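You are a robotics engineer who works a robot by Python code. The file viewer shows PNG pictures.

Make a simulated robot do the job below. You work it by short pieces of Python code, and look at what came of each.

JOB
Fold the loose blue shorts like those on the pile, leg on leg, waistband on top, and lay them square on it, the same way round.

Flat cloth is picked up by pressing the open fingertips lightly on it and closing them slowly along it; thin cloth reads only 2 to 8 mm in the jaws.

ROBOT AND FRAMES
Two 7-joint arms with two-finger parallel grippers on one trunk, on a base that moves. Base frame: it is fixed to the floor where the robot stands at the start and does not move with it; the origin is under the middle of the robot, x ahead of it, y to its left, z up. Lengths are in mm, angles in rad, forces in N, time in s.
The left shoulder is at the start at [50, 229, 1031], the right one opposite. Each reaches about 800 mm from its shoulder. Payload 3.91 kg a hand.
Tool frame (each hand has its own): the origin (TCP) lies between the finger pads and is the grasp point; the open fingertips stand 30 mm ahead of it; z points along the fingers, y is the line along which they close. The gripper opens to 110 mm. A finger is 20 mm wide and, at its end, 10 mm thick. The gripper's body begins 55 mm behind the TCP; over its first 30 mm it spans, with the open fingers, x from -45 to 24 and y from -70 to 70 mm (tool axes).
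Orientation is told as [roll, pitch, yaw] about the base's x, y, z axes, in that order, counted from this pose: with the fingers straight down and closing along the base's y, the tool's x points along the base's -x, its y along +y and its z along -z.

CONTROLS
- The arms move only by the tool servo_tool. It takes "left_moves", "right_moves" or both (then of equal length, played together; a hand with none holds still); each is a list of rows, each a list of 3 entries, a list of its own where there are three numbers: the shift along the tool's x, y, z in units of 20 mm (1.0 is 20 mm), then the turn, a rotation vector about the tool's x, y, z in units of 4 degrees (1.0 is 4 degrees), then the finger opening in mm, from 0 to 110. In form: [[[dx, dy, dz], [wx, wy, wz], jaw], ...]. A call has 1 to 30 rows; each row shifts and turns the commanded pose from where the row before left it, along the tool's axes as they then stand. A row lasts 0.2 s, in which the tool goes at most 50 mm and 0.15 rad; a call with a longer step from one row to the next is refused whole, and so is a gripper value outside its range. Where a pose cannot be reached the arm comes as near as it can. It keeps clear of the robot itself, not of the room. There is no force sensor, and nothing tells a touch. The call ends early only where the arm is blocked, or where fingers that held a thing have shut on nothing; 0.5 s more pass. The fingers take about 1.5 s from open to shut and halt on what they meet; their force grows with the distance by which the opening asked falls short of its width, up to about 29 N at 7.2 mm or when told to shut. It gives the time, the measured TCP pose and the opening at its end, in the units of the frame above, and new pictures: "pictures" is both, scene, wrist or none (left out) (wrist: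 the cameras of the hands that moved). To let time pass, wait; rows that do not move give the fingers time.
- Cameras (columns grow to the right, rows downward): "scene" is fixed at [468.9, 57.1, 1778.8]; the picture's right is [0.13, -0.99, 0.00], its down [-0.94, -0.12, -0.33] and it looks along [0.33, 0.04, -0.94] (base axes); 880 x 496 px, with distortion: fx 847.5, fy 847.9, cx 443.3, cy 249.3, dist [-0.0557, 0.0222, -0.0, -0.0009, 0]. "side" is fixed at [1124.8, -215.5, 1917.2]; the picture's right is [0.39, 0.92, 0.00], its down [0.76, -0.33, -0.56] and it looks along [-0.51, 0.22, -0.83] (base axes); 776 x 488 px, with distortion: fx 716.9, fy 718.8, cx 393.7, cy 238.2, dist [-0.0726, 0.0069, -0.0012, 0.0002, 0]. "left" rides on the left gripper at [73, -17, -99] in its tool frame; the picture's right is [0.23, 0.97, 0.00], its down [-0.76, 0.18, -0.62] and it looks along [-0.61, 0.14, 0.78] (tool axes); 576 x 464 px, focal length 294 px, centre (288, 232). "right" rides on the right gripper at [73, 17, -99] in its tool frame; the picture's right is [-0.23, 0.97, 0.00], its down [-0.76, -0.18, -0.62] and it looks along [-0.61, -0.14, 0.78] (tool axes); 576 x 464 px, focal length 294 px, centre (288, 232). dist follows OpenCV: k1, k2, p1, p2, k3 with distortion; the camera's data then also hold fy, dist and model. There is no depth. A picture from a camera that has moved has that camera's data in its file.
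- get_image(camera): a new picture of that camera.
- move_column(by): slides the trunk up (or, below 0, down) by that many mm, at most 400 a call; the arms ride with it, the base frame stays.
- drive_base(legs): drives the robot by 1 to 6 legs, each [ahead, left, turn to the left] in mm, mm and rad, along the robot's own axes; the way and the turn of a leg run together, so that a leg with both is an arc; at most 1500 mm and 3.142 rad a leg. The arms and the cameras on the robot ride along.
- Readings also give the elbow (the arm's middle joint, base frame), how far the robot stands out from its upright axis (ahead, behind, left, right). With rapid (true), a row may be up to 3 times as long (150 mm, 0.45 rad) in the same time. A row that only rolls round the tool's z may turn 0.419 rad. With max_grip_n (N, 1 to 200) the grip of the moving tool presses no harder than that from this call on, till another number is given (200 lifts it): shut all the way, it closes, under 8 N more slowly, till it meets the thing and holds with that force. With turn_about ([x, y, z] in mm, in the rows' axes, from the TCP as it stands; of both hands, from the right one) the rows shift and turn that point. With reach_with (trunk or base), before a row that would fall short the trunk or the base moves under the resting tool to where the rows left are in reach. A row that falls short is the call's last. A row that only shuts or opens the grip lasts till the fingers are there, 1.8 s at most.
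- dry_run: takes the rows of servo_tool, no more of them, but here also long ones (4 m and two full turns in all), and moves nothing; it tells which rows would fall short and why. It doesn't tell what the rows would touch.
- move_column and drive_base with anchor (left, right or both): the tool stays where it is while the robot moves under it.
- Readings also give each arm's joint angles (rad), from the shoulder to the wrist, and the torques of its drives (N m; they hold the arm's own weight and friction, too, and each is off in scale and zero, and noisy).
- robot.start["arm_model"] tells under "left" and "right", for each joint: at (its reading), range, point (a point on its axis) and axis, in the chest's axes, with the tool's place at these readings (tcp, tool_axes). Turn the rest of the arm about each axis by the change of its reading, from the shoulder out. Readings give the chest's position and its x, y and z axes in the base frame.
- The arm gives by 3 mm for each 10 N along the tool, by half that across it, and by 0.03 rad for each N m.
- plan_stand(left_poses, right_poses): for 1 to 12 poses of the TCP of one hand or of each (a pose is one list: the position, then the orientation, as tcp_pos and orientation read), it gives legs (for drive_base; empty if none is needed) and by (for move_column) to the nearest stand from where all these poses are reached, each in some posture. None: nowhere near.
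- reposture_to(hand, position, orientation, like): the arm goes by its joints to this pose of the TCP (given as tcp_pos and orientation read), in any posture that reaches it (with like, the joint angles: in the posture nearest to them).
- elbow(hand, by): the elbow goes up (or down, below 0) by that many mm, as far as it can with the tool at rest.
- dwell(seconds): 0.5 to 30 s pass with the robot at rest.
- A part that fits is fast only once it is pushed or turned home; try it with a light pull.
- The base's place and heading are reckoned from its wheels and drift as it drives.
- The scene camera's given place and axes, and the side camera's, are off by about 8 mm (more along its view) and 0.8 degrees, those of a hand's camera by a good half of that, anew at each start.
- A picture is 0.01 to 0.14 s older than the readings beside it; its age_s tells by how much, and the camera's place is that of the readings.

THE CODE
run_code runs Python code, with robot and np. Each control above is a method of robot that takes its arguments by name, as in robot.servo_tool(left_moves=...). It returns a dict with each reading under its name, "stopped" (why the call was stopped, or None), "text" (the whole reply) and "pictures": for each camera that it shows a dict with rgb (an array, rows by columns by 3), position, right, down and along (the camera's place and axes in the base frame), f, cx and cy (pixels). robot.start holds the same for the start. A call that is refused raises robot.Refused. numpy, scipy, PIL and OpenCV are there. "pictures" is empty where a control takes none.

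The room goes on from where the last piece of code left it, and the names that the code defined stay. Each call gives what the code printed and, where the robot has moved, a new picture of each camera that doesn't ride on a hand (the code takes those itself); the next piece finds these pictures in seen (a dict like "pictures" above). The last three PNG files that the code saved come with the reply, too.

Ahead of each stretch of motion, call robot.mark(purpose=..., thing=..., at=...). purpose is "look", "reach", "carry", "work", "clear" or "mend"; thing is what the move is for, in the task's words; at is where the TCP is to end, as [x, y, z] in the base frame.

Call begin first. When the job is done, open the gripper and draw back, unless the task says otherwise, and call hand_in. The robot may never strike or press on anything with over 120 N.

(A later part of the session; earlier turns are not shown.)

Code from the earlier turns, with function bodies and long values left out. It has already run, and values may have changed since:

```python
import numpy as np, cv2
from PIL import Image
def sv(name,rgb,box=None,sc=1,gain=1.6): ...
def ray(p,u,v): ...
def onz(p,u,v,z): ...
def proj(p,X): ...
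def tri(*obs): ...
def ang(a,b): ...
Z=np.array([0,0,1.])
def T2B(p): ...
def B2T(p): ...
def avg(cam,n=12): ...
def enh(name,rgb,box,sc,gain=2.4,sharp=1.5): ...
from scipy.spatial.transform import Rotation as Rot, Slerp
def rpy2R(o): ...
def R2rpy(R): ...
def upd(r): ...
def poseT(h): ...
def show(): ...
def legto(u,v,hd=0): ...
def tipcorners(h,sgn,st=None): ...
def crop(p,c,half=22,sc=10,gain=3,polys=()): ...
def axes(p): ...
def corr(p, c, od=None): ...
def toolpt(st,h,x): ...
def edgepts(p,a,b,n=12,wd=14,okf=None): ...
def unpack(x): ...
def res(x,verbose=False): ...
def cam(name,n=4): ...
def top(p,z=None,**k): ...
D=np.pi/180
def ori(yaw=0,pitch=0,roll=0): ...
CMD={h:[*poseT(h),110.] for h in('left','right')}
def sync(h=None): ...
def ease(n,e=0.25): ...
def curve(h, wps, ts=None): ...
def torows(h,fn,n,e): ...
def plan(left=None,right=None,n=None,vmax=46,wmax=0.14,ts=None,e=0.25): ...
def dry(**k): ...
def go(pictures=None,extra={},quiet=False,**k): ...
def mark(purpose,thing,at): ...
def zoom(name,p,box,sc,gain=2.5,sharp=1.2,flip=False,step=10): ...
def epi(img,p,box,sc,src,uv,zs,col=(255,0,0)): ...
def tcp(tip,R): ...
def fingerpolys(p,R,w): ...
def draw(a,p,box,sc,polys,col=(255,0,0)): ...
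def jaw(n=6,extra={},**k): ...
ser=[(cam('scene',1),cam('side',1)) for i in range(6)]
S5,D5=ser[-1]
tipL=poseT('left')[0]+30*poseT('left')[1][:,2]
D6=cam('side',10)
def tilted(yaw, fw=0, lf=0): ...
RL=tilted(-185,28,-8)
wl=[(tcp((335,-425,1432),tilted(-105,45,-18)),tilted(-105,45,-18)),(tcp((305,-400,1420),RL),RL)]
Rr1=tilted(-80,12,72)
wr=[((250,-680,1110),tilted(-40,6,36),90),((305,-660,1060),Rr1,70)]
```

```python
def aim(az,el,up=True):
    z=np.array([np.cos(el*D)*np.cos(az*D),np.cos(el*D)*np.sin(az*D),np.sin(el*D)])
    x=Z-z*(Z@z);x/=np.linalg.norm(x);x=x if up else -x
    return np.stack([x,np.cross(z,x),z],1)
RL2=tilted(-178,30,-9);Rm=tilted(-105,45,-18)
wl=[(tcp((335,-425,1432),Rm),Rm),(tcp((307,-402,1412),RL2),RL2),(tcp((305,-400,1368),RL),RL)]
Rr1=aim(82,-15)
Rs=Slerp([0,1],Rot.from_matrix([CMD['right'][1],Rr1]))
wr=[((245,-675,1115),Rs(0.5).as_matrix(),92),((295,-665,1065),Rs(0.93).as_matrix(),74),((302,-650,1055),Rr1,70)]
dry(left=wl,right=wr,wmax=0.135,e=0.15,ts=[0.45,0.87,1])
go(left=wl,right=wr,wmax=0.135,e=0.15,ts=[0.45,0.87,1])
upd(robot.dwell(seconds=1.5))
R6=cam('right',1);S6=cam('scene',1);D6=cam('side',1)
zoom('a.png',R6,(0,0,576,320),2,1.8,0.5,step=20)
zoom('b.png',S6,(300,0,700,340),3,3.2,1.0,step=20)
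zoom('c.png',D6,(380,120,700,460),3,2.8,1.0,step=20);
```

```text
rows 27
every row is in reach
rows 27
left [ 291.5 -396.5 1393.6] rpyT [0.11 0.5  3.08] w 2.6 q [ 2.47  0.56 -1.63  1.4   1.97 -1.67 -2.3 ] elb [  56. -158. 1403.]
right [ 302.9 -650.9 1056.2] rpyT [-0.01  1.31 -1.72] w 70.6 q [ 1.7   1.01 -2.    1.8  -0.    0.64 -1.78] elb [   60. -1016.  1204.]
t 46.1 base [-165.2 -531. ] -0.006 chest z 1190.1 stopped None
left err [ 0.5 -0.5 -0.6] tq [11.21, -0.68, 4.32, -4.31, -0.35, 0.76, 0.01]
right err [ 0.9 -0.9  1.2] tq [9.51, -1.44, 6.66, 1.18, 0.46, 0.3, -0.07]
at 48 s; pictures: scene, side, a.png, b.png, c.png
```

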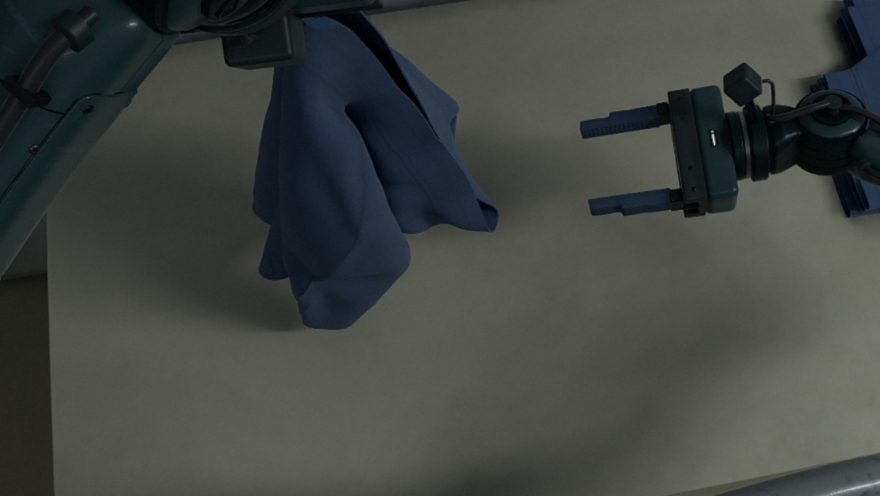

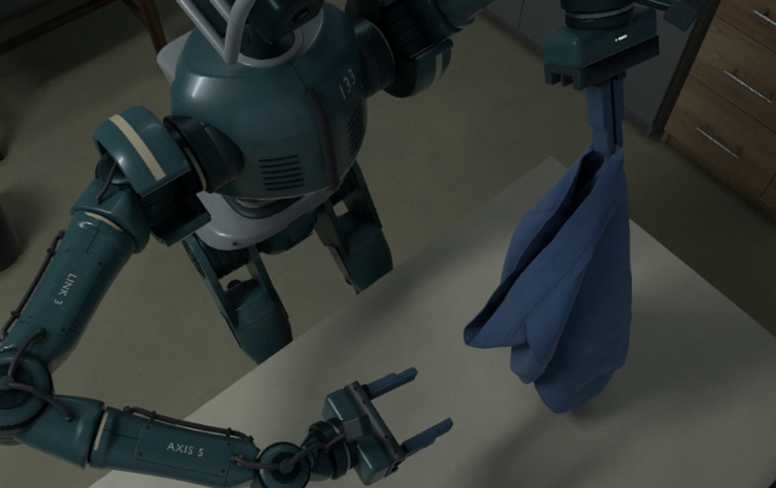

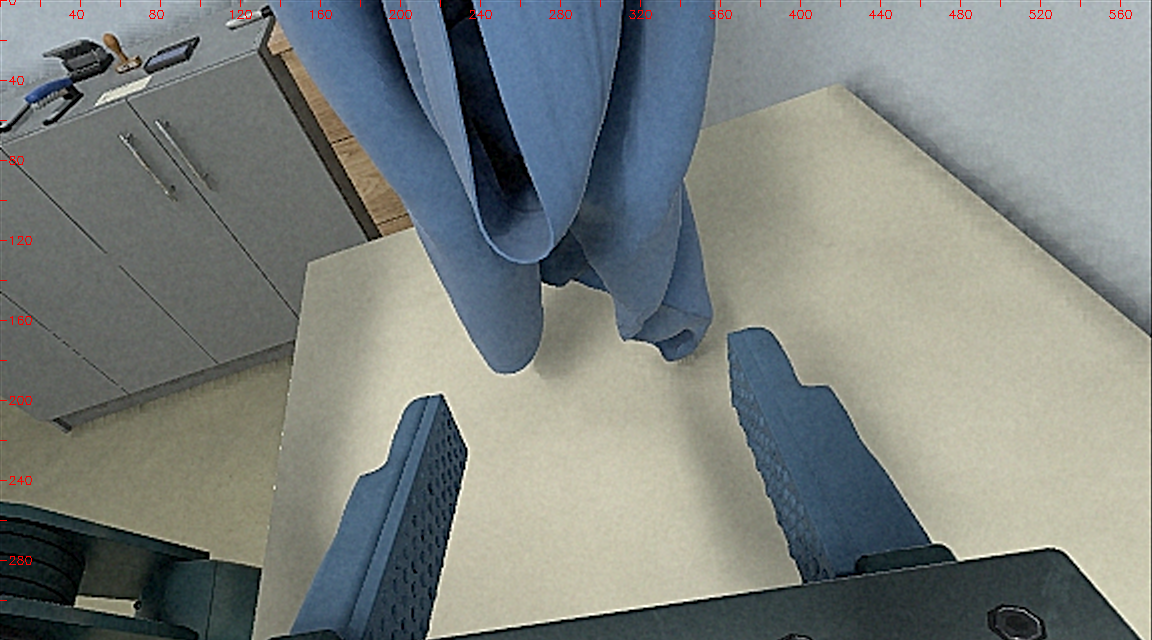

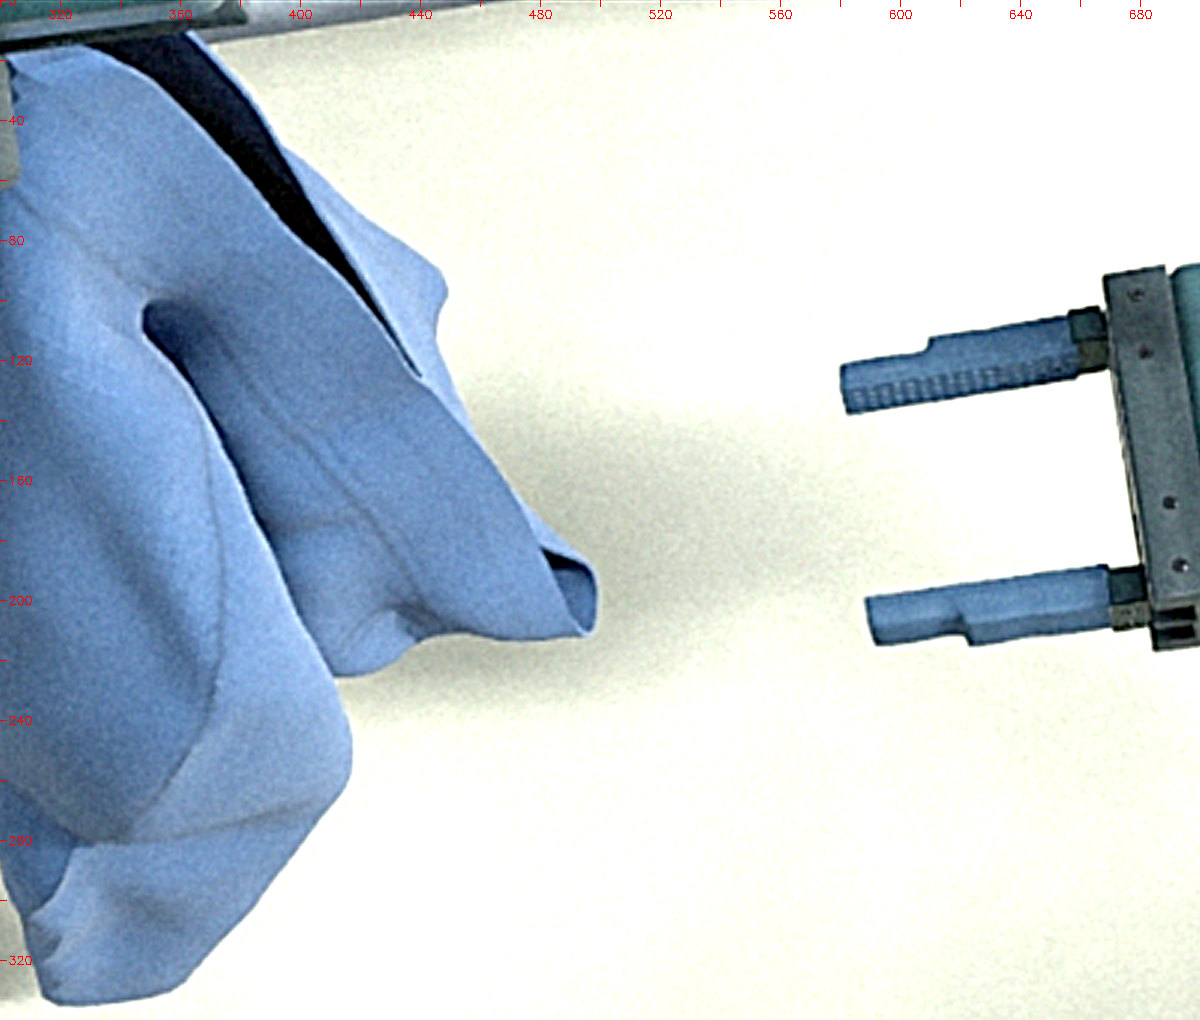

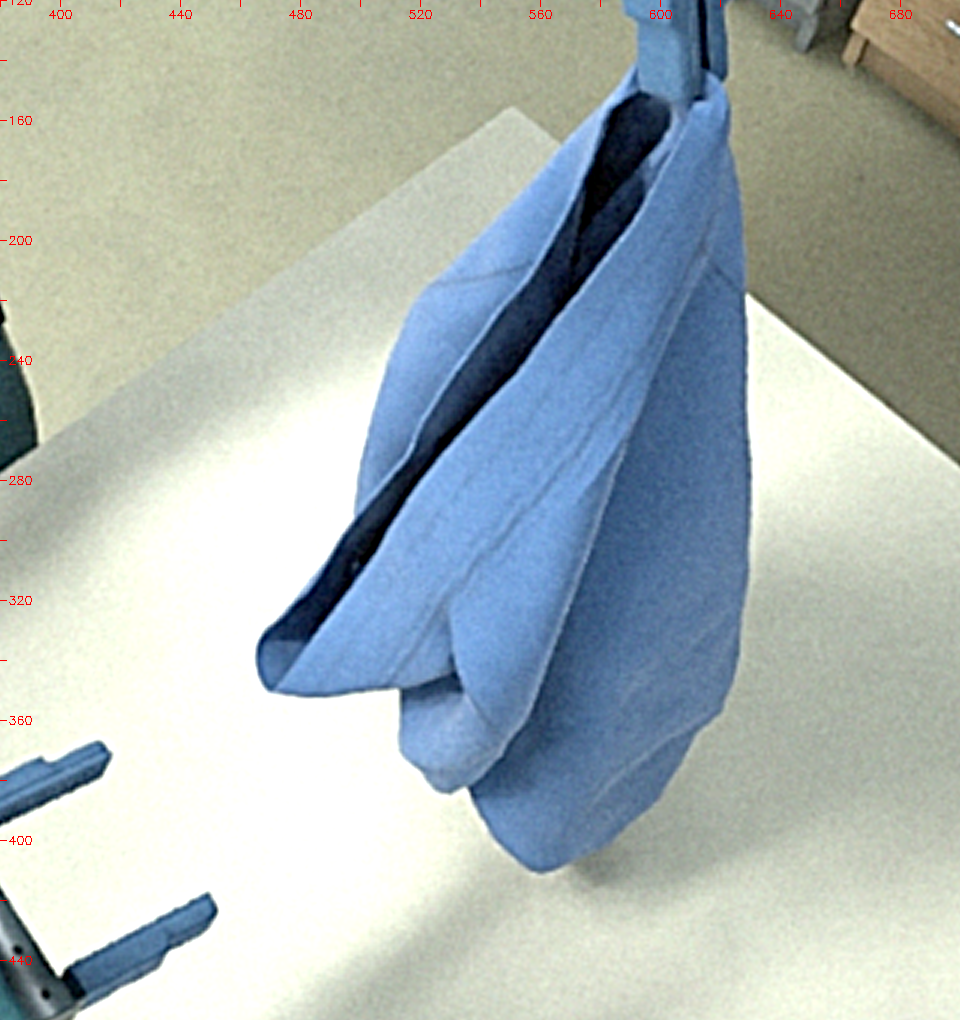

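```python
a1=cam('scene',1);upd(robot.dwell(seconds=1.5));a2=cam('scene',1)
R6=cam('right',4);S6=cam('scene',4);D6=cam('side',4);L6=cam('left',4)
zoom('a.png',R6,(130,0,380,200),5,1.8,1.0,step=20)
zoom('b.png',S6,(240,0,520,340),4,3.4,2.0,step=20)
zoom('c.png',D6,(450,120,650,430),4.5,2.8,2.0,step=20);
```

```text
at 54 s; pictures: scene, side, a.png, b.png, c.png
```

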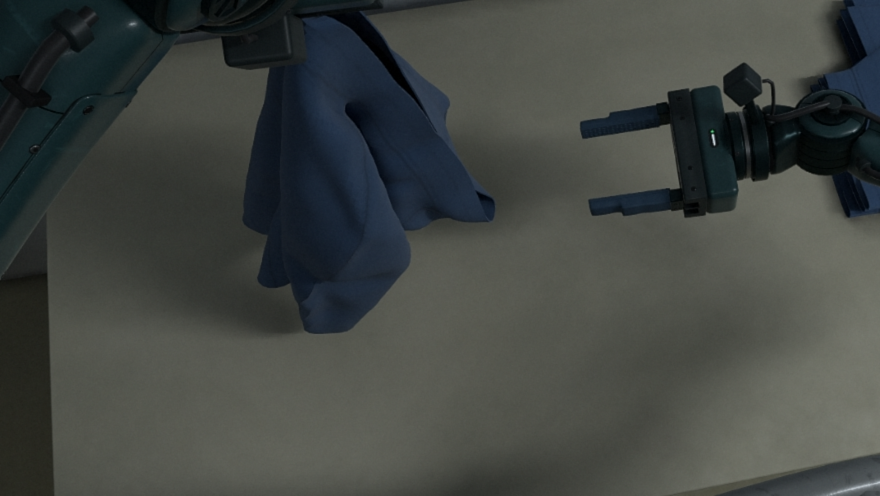

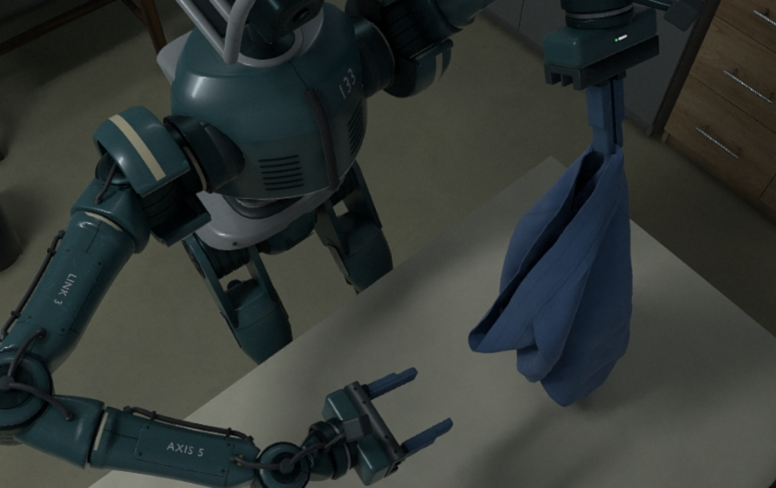

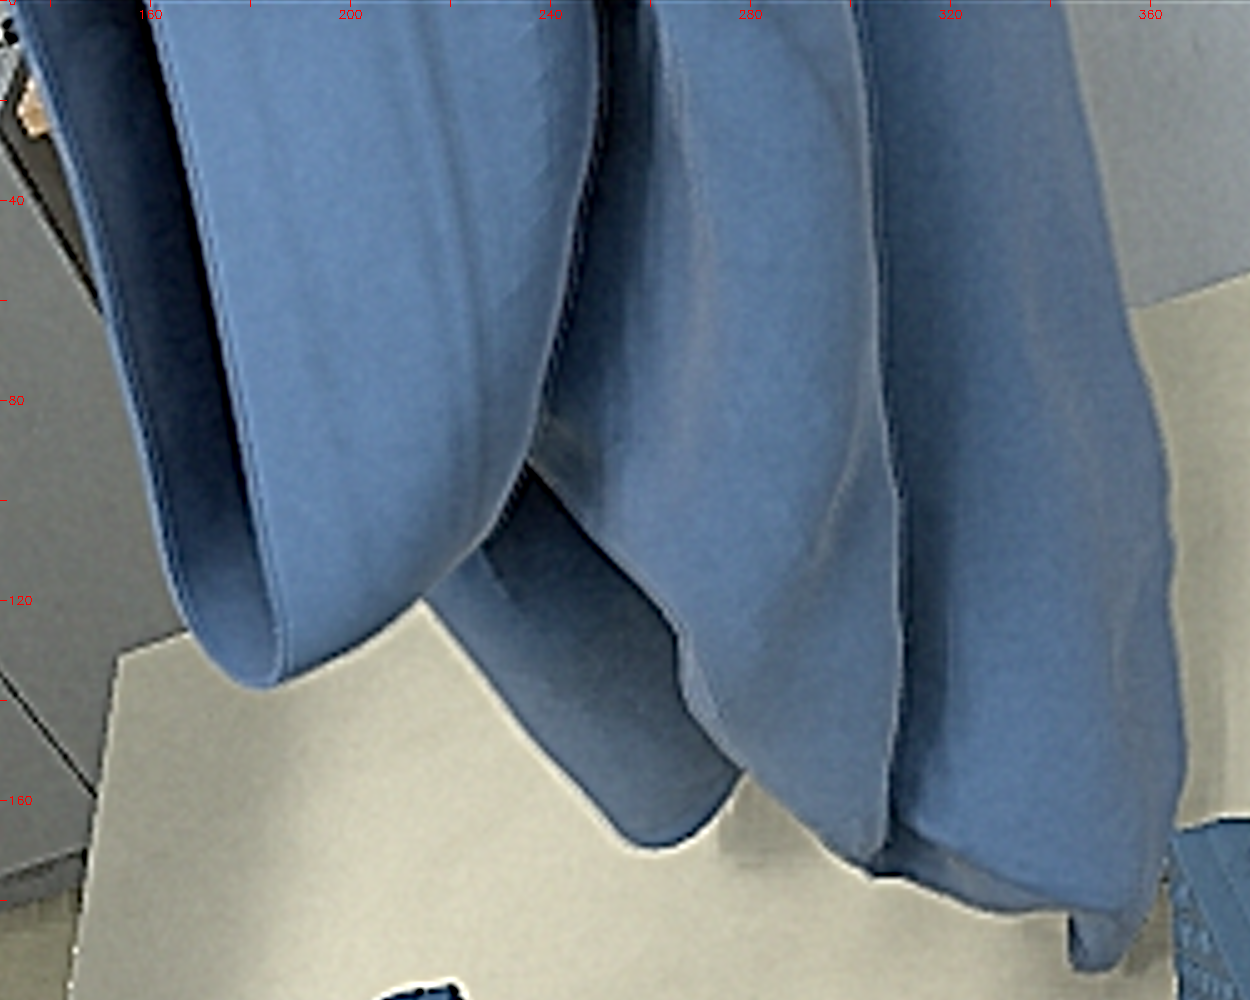

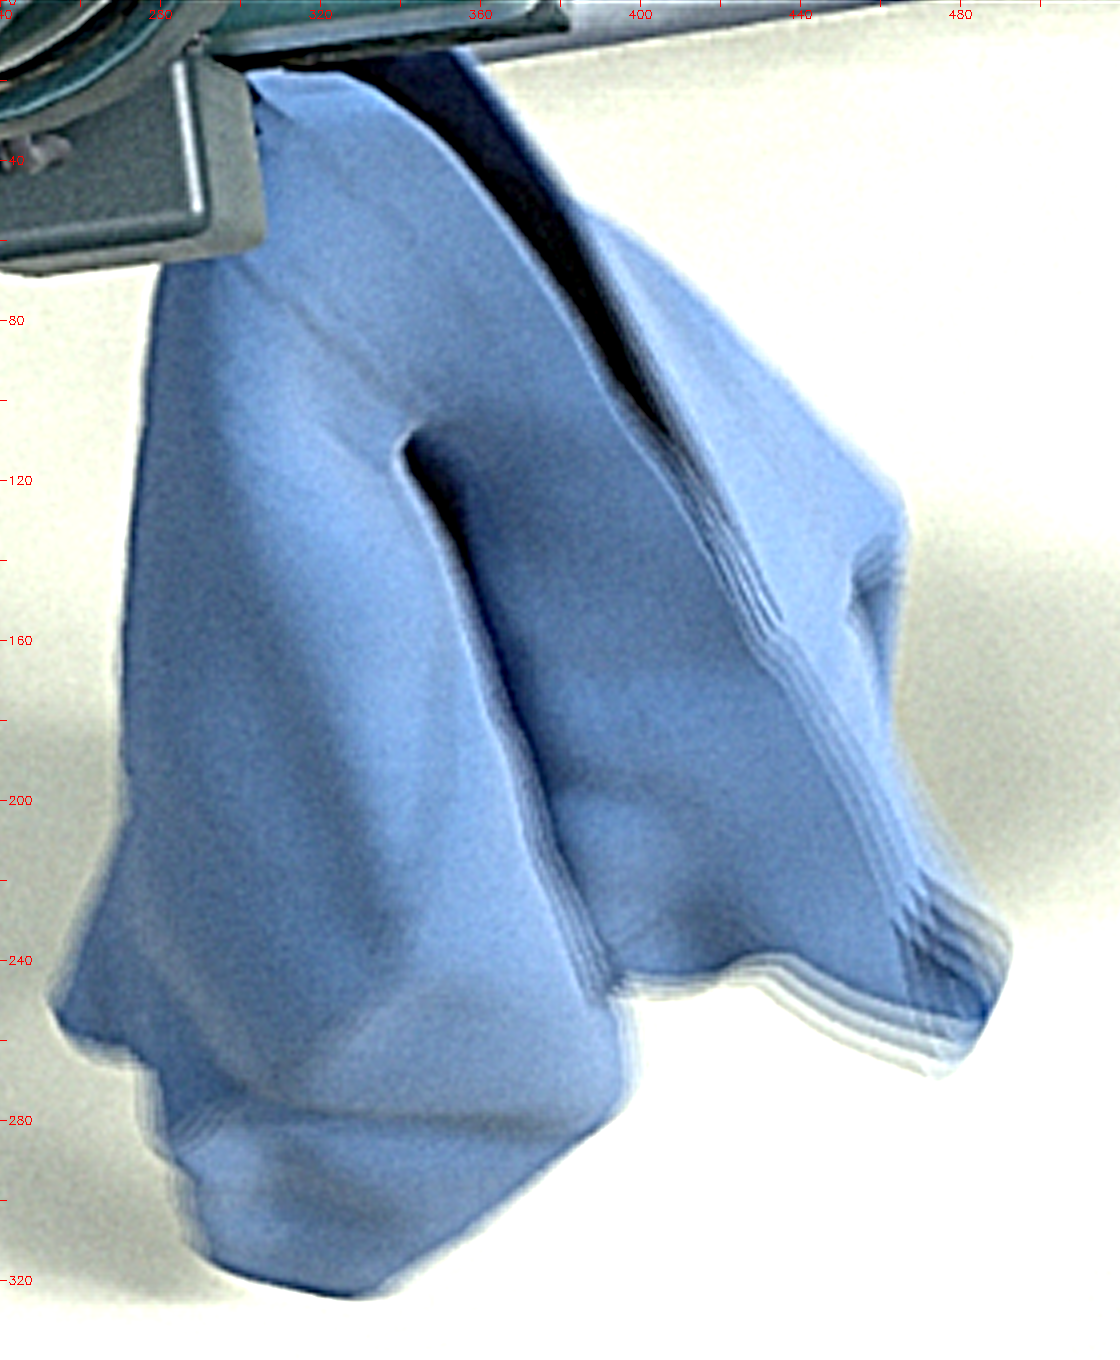

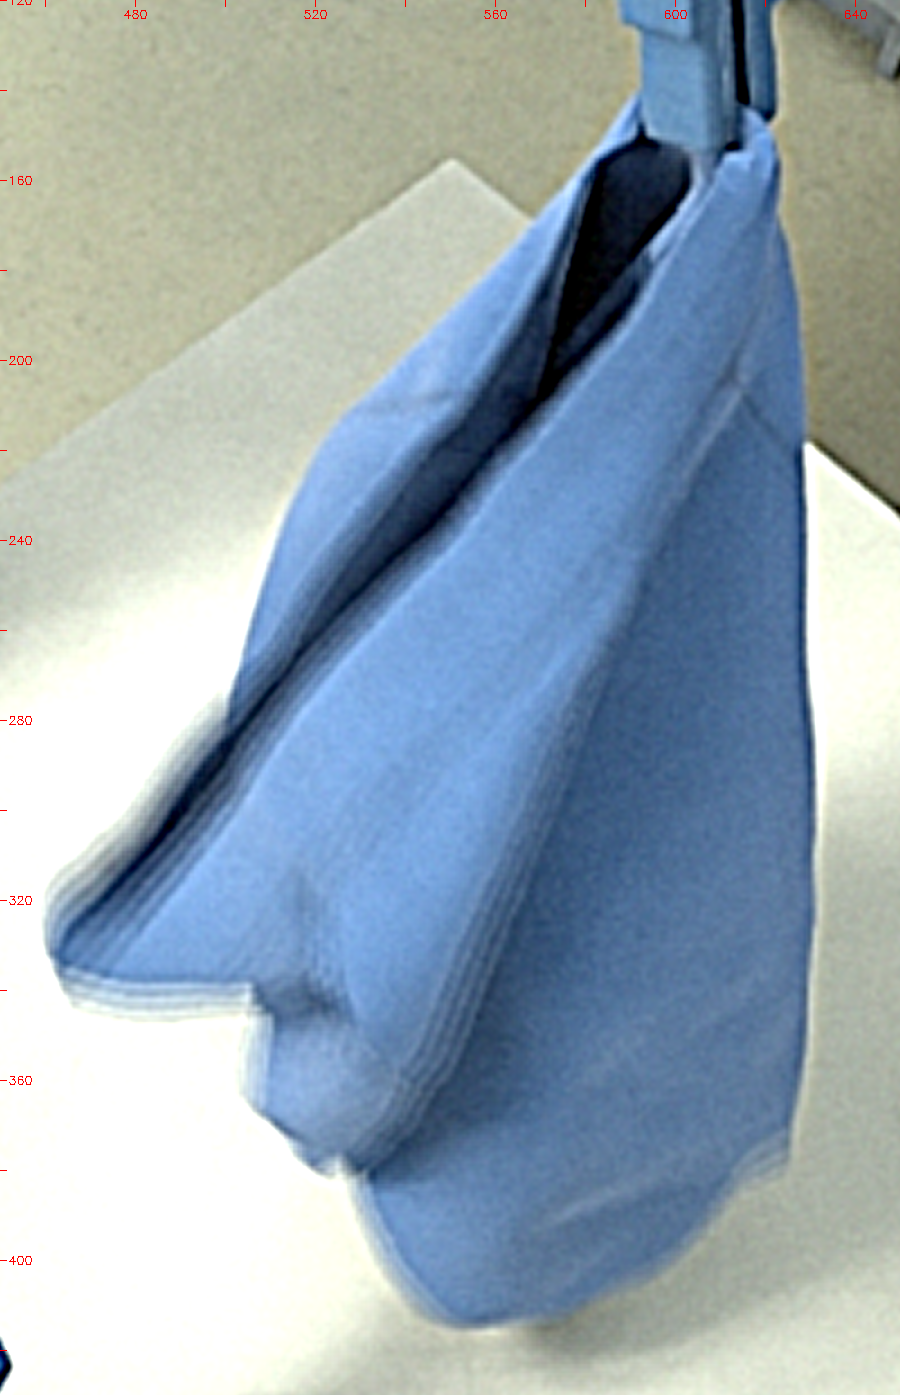

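```python
mark('work','steady the hanging shorts on the table',CMD['left'][0]+[0,0,-65])
go(left=[(CMD['left'][0]+[0,0,-65],)],n=5)
upd(robot.dwell(seconds=3))
a1=cam('right',1)
R6=cam('right',5);S6=cam('scene',5);D6=cam('side',5)
print(np.abs(a1['rgb']-R6['rgb']).mean())
zoom('a.png',R6,(130,0,400,260),4.5,1.8,1.0,step=20)
zoom('b.png',S6,(240,0,520,340),3.6,3.4,2.0,step=20)
zoom('c.png',D6,(440,150,650,450),4.2,2.8,2.0,step=20);
```

```text
rows 5
left [ 291.5 -396.9 1328.4] rpyT [0.11 0.5  3.09] w 2.6 q [ 2.4   0.66 -1.66  1.65  1.91 -1.55 -2.19] elb [  61. -131. 1379.]
right [ 302.9 -651.1 1055.9] rpyT [-0.01  1.31 -1.72] w 70.6 q [ 1.69  1.01 -2.    1.79  0.    0.64 -1.78] elb [   60. -1016.  1205.]
t 56.0 base [-165.2 -531. ] -0.006 chest z 1191.1 stopped None
left err [ 0.5 -0.9 -0.8] tq [11.9, -1.3, 5.28, -3.88, -0.37, 0.81, -0.02]
2.56187
at 60 s; pictures: scene, side, a.png, b.png, c.png
```

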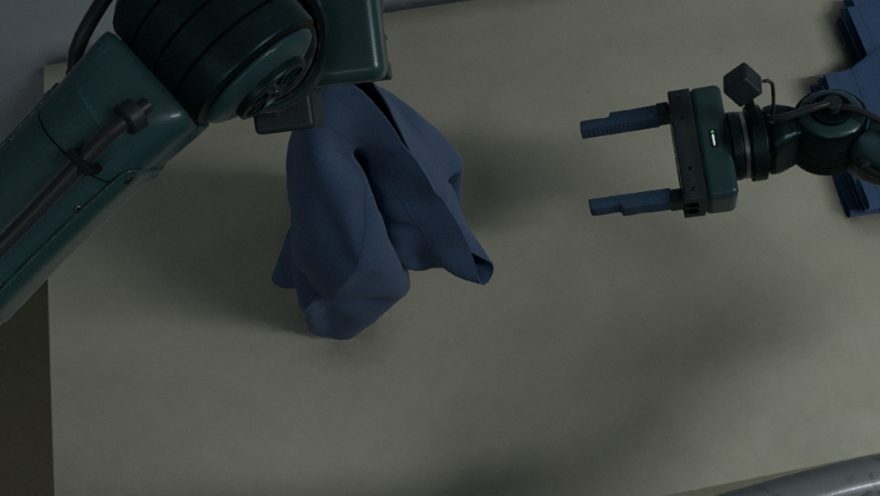

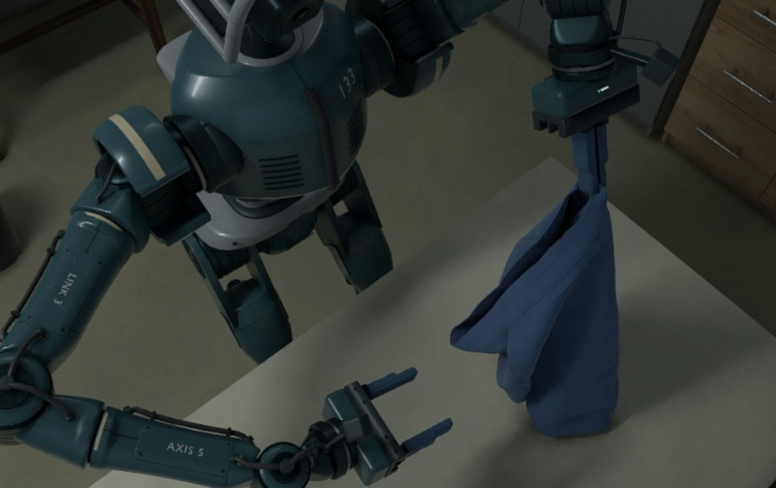

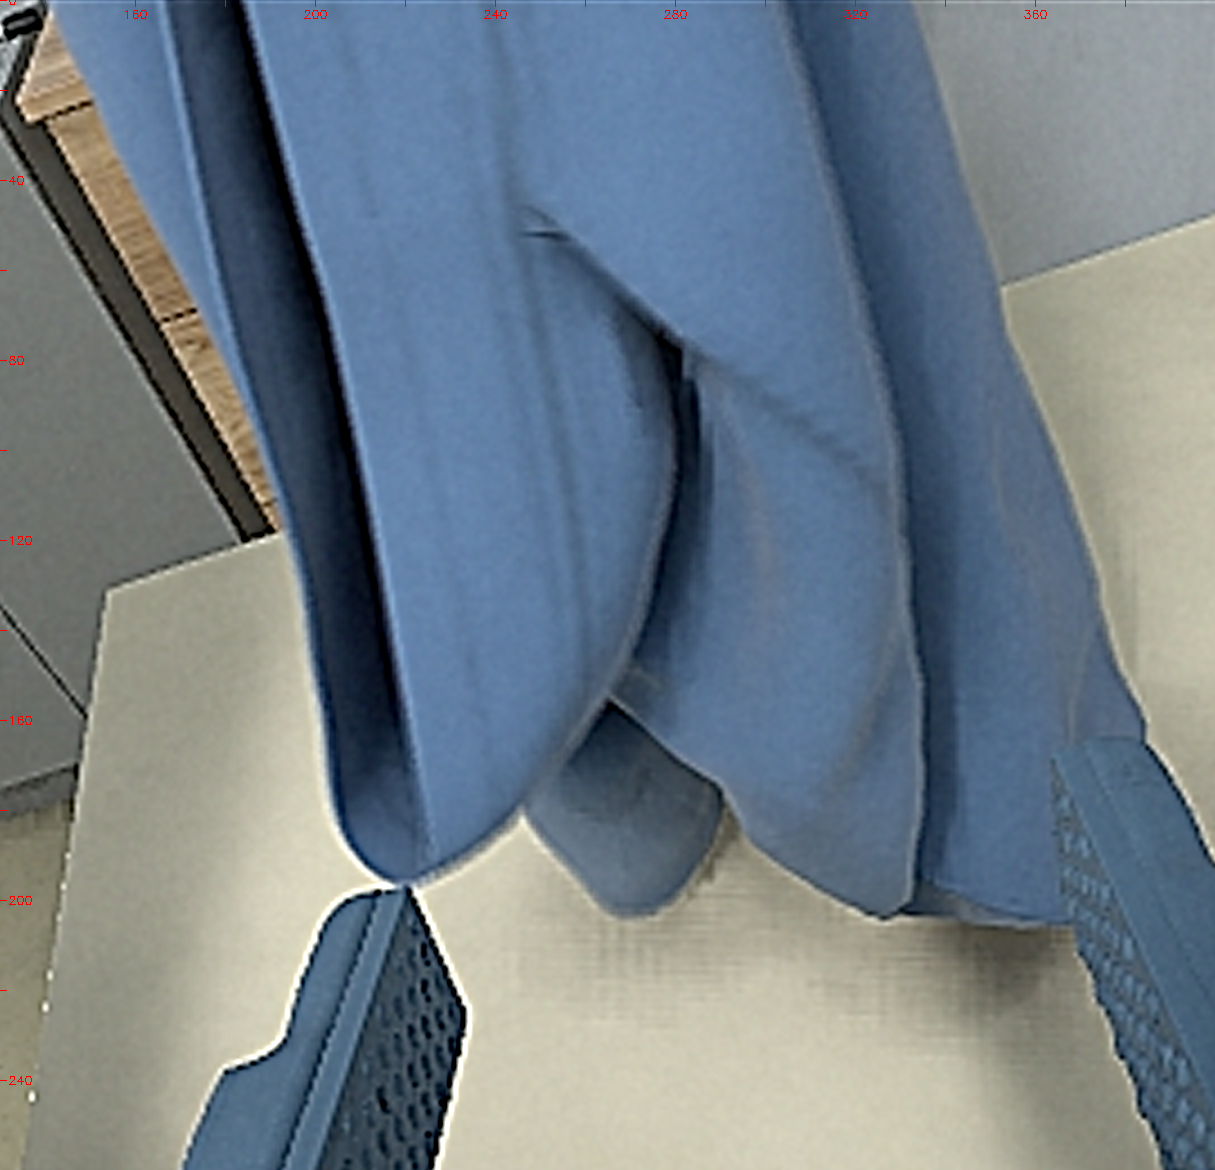

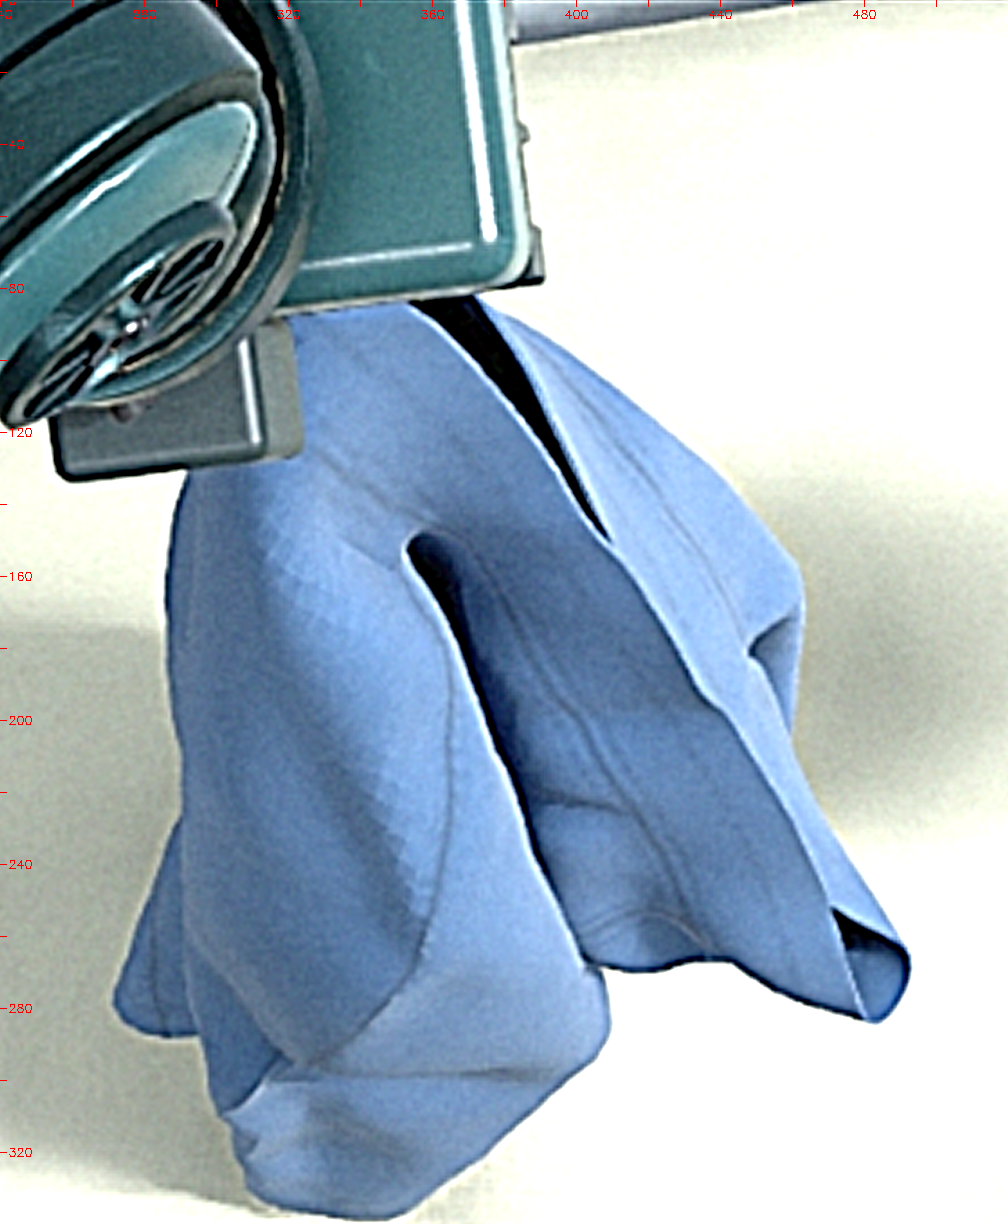

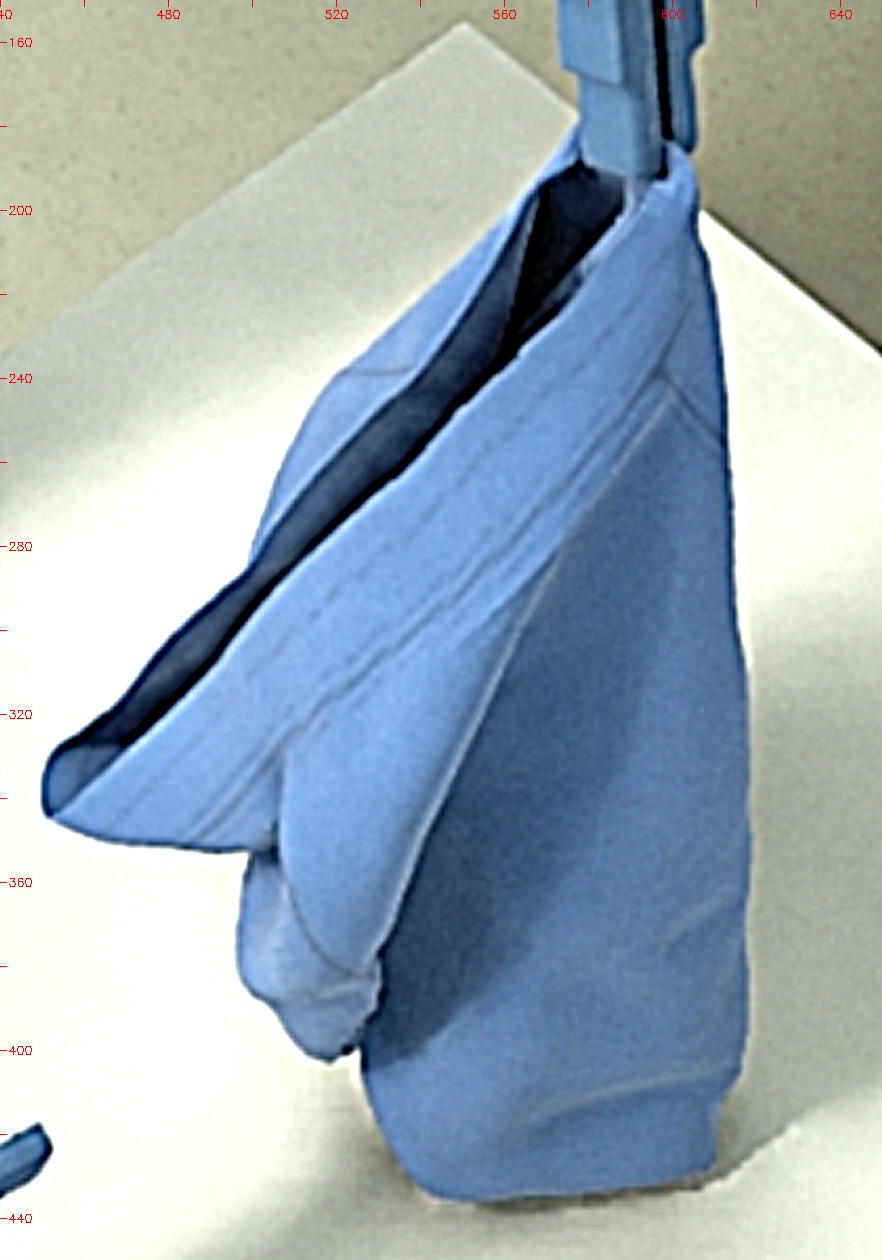

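```python
def pair(n=1): return cam('scene',n),cam('side',n),cam('right',n)
S7,D7,R7=pair(2)
tipL=poseT('left')[0]+30*poseT('left')[1][:,2];print('tip',tipL.round())
X,e=tri((D6,507,330),(R6,245,48),(S6,448,182));print('B',B2T(X).round(),e)
X,e=tri((D6,452,342),(R6,220,196),(S6,488,280));print('bottom',B2T(X).round(),e)
for nm,p,uv,zs in(('fartop',D6,(598,239),(1260,1240,1220,1200)),('neartop',S6,(355,150),(1220,1200,1180,1160,1140)),('neartop D',D6,(540,238),(1220,1200,1180,1160,1140)),('nearbot',S6,(437,262),(1000,980,960,940)),('nearmid',S6,(410,223),(1040,1020,1000))):
    print(nm,[(B2T(onz(p,*uv,z)).round().tolist(),round(np.linalg.norm(B2T(onz(p,*uv,z))-tipL))) for z in zs])
zoom('a.png',R7,(130,0,400,260),4.5,1.8,1.0,step=20)
zoom('b.png',S7,(330,120,520,310),6,3.6,2.0,step=20);
```

```text
tip [ 306. -401. 1302.]
B [ 303. -488. 1071.] [2.9, 2.5, 3.4]
bottom [ 237. -516.  968.] [3.2, 3.7, 4.6]
fartop [([343.0, -418.0, 1260.0], 59), ([337.0, -404.0, 1240.0], 70), ([331.0, -390.0, 1220.0], 87), ([325.0, -376.0, 1200.0], 107)]
neartop [([270.0, -412.0, 1220.0], 91), ([280.0, -412.0, 1200.0], 106), ([290.0, -411.0, 1180.0], 124), ([300.0, -411.0, 1160.0], 143), ([311.0, -411.0, 1140.0], 163)]
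neartop D [([286.0, -442.0, 1220.0], 94), ([279.0, -429.0, 1200.0], 110), ([272.0, -417.0, 1180.0], 128), ([265.0, -405.0, 1160.0], 148), ([257.0, -392.0, 1140.0], 170)]
nearbot [([249.0, -469.0, 1000.0], 315), ([256.0, -470.0, 980.0], 333), ([263.0, -471.0, 960.0], 352), ([269.0, -472.0, 940.0], 371)]
nearmid [([278.0, -448.0, 1040.0], 268), ([286.0, -449.0, 1020.0], 287), ([294.0, -450.0, 1000.0], 307)]
at 60 s; pictures: a.png, b.png
```

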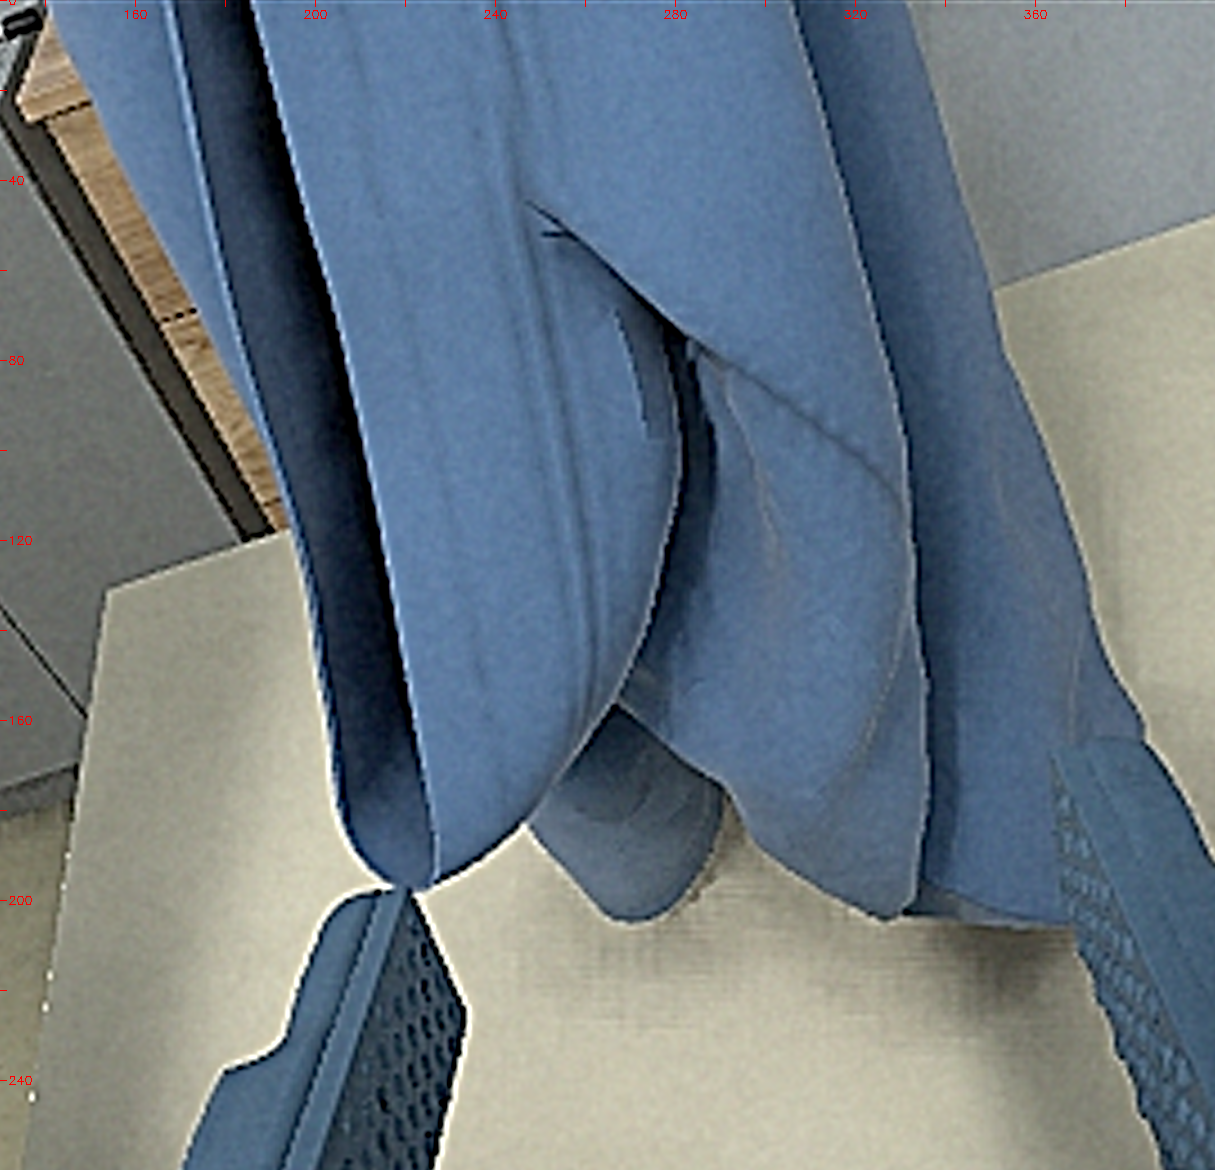

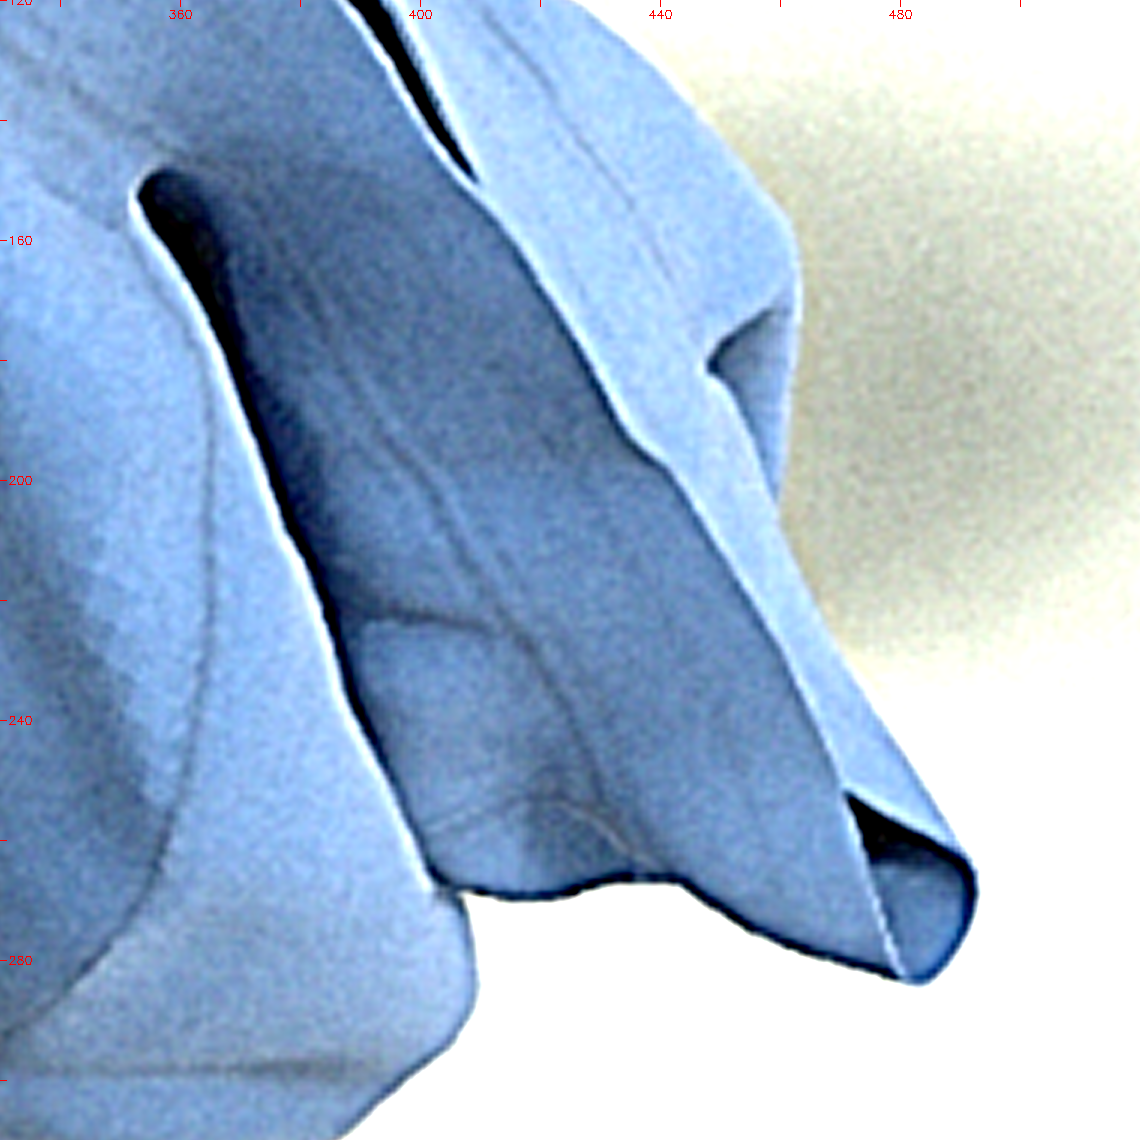

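```python
R7=cam('right',6);D7=cam('side',6);S7=cam('scene',6)
zoom('a.png',R7,(150,0,300,210),5.5,2.0,0.8,step=10)
zoom('b.png',D7,(440,250,560,370),9,2.8,1.2,step=10);
```

```text
at 60 s; pictures: a.png, b.png
```

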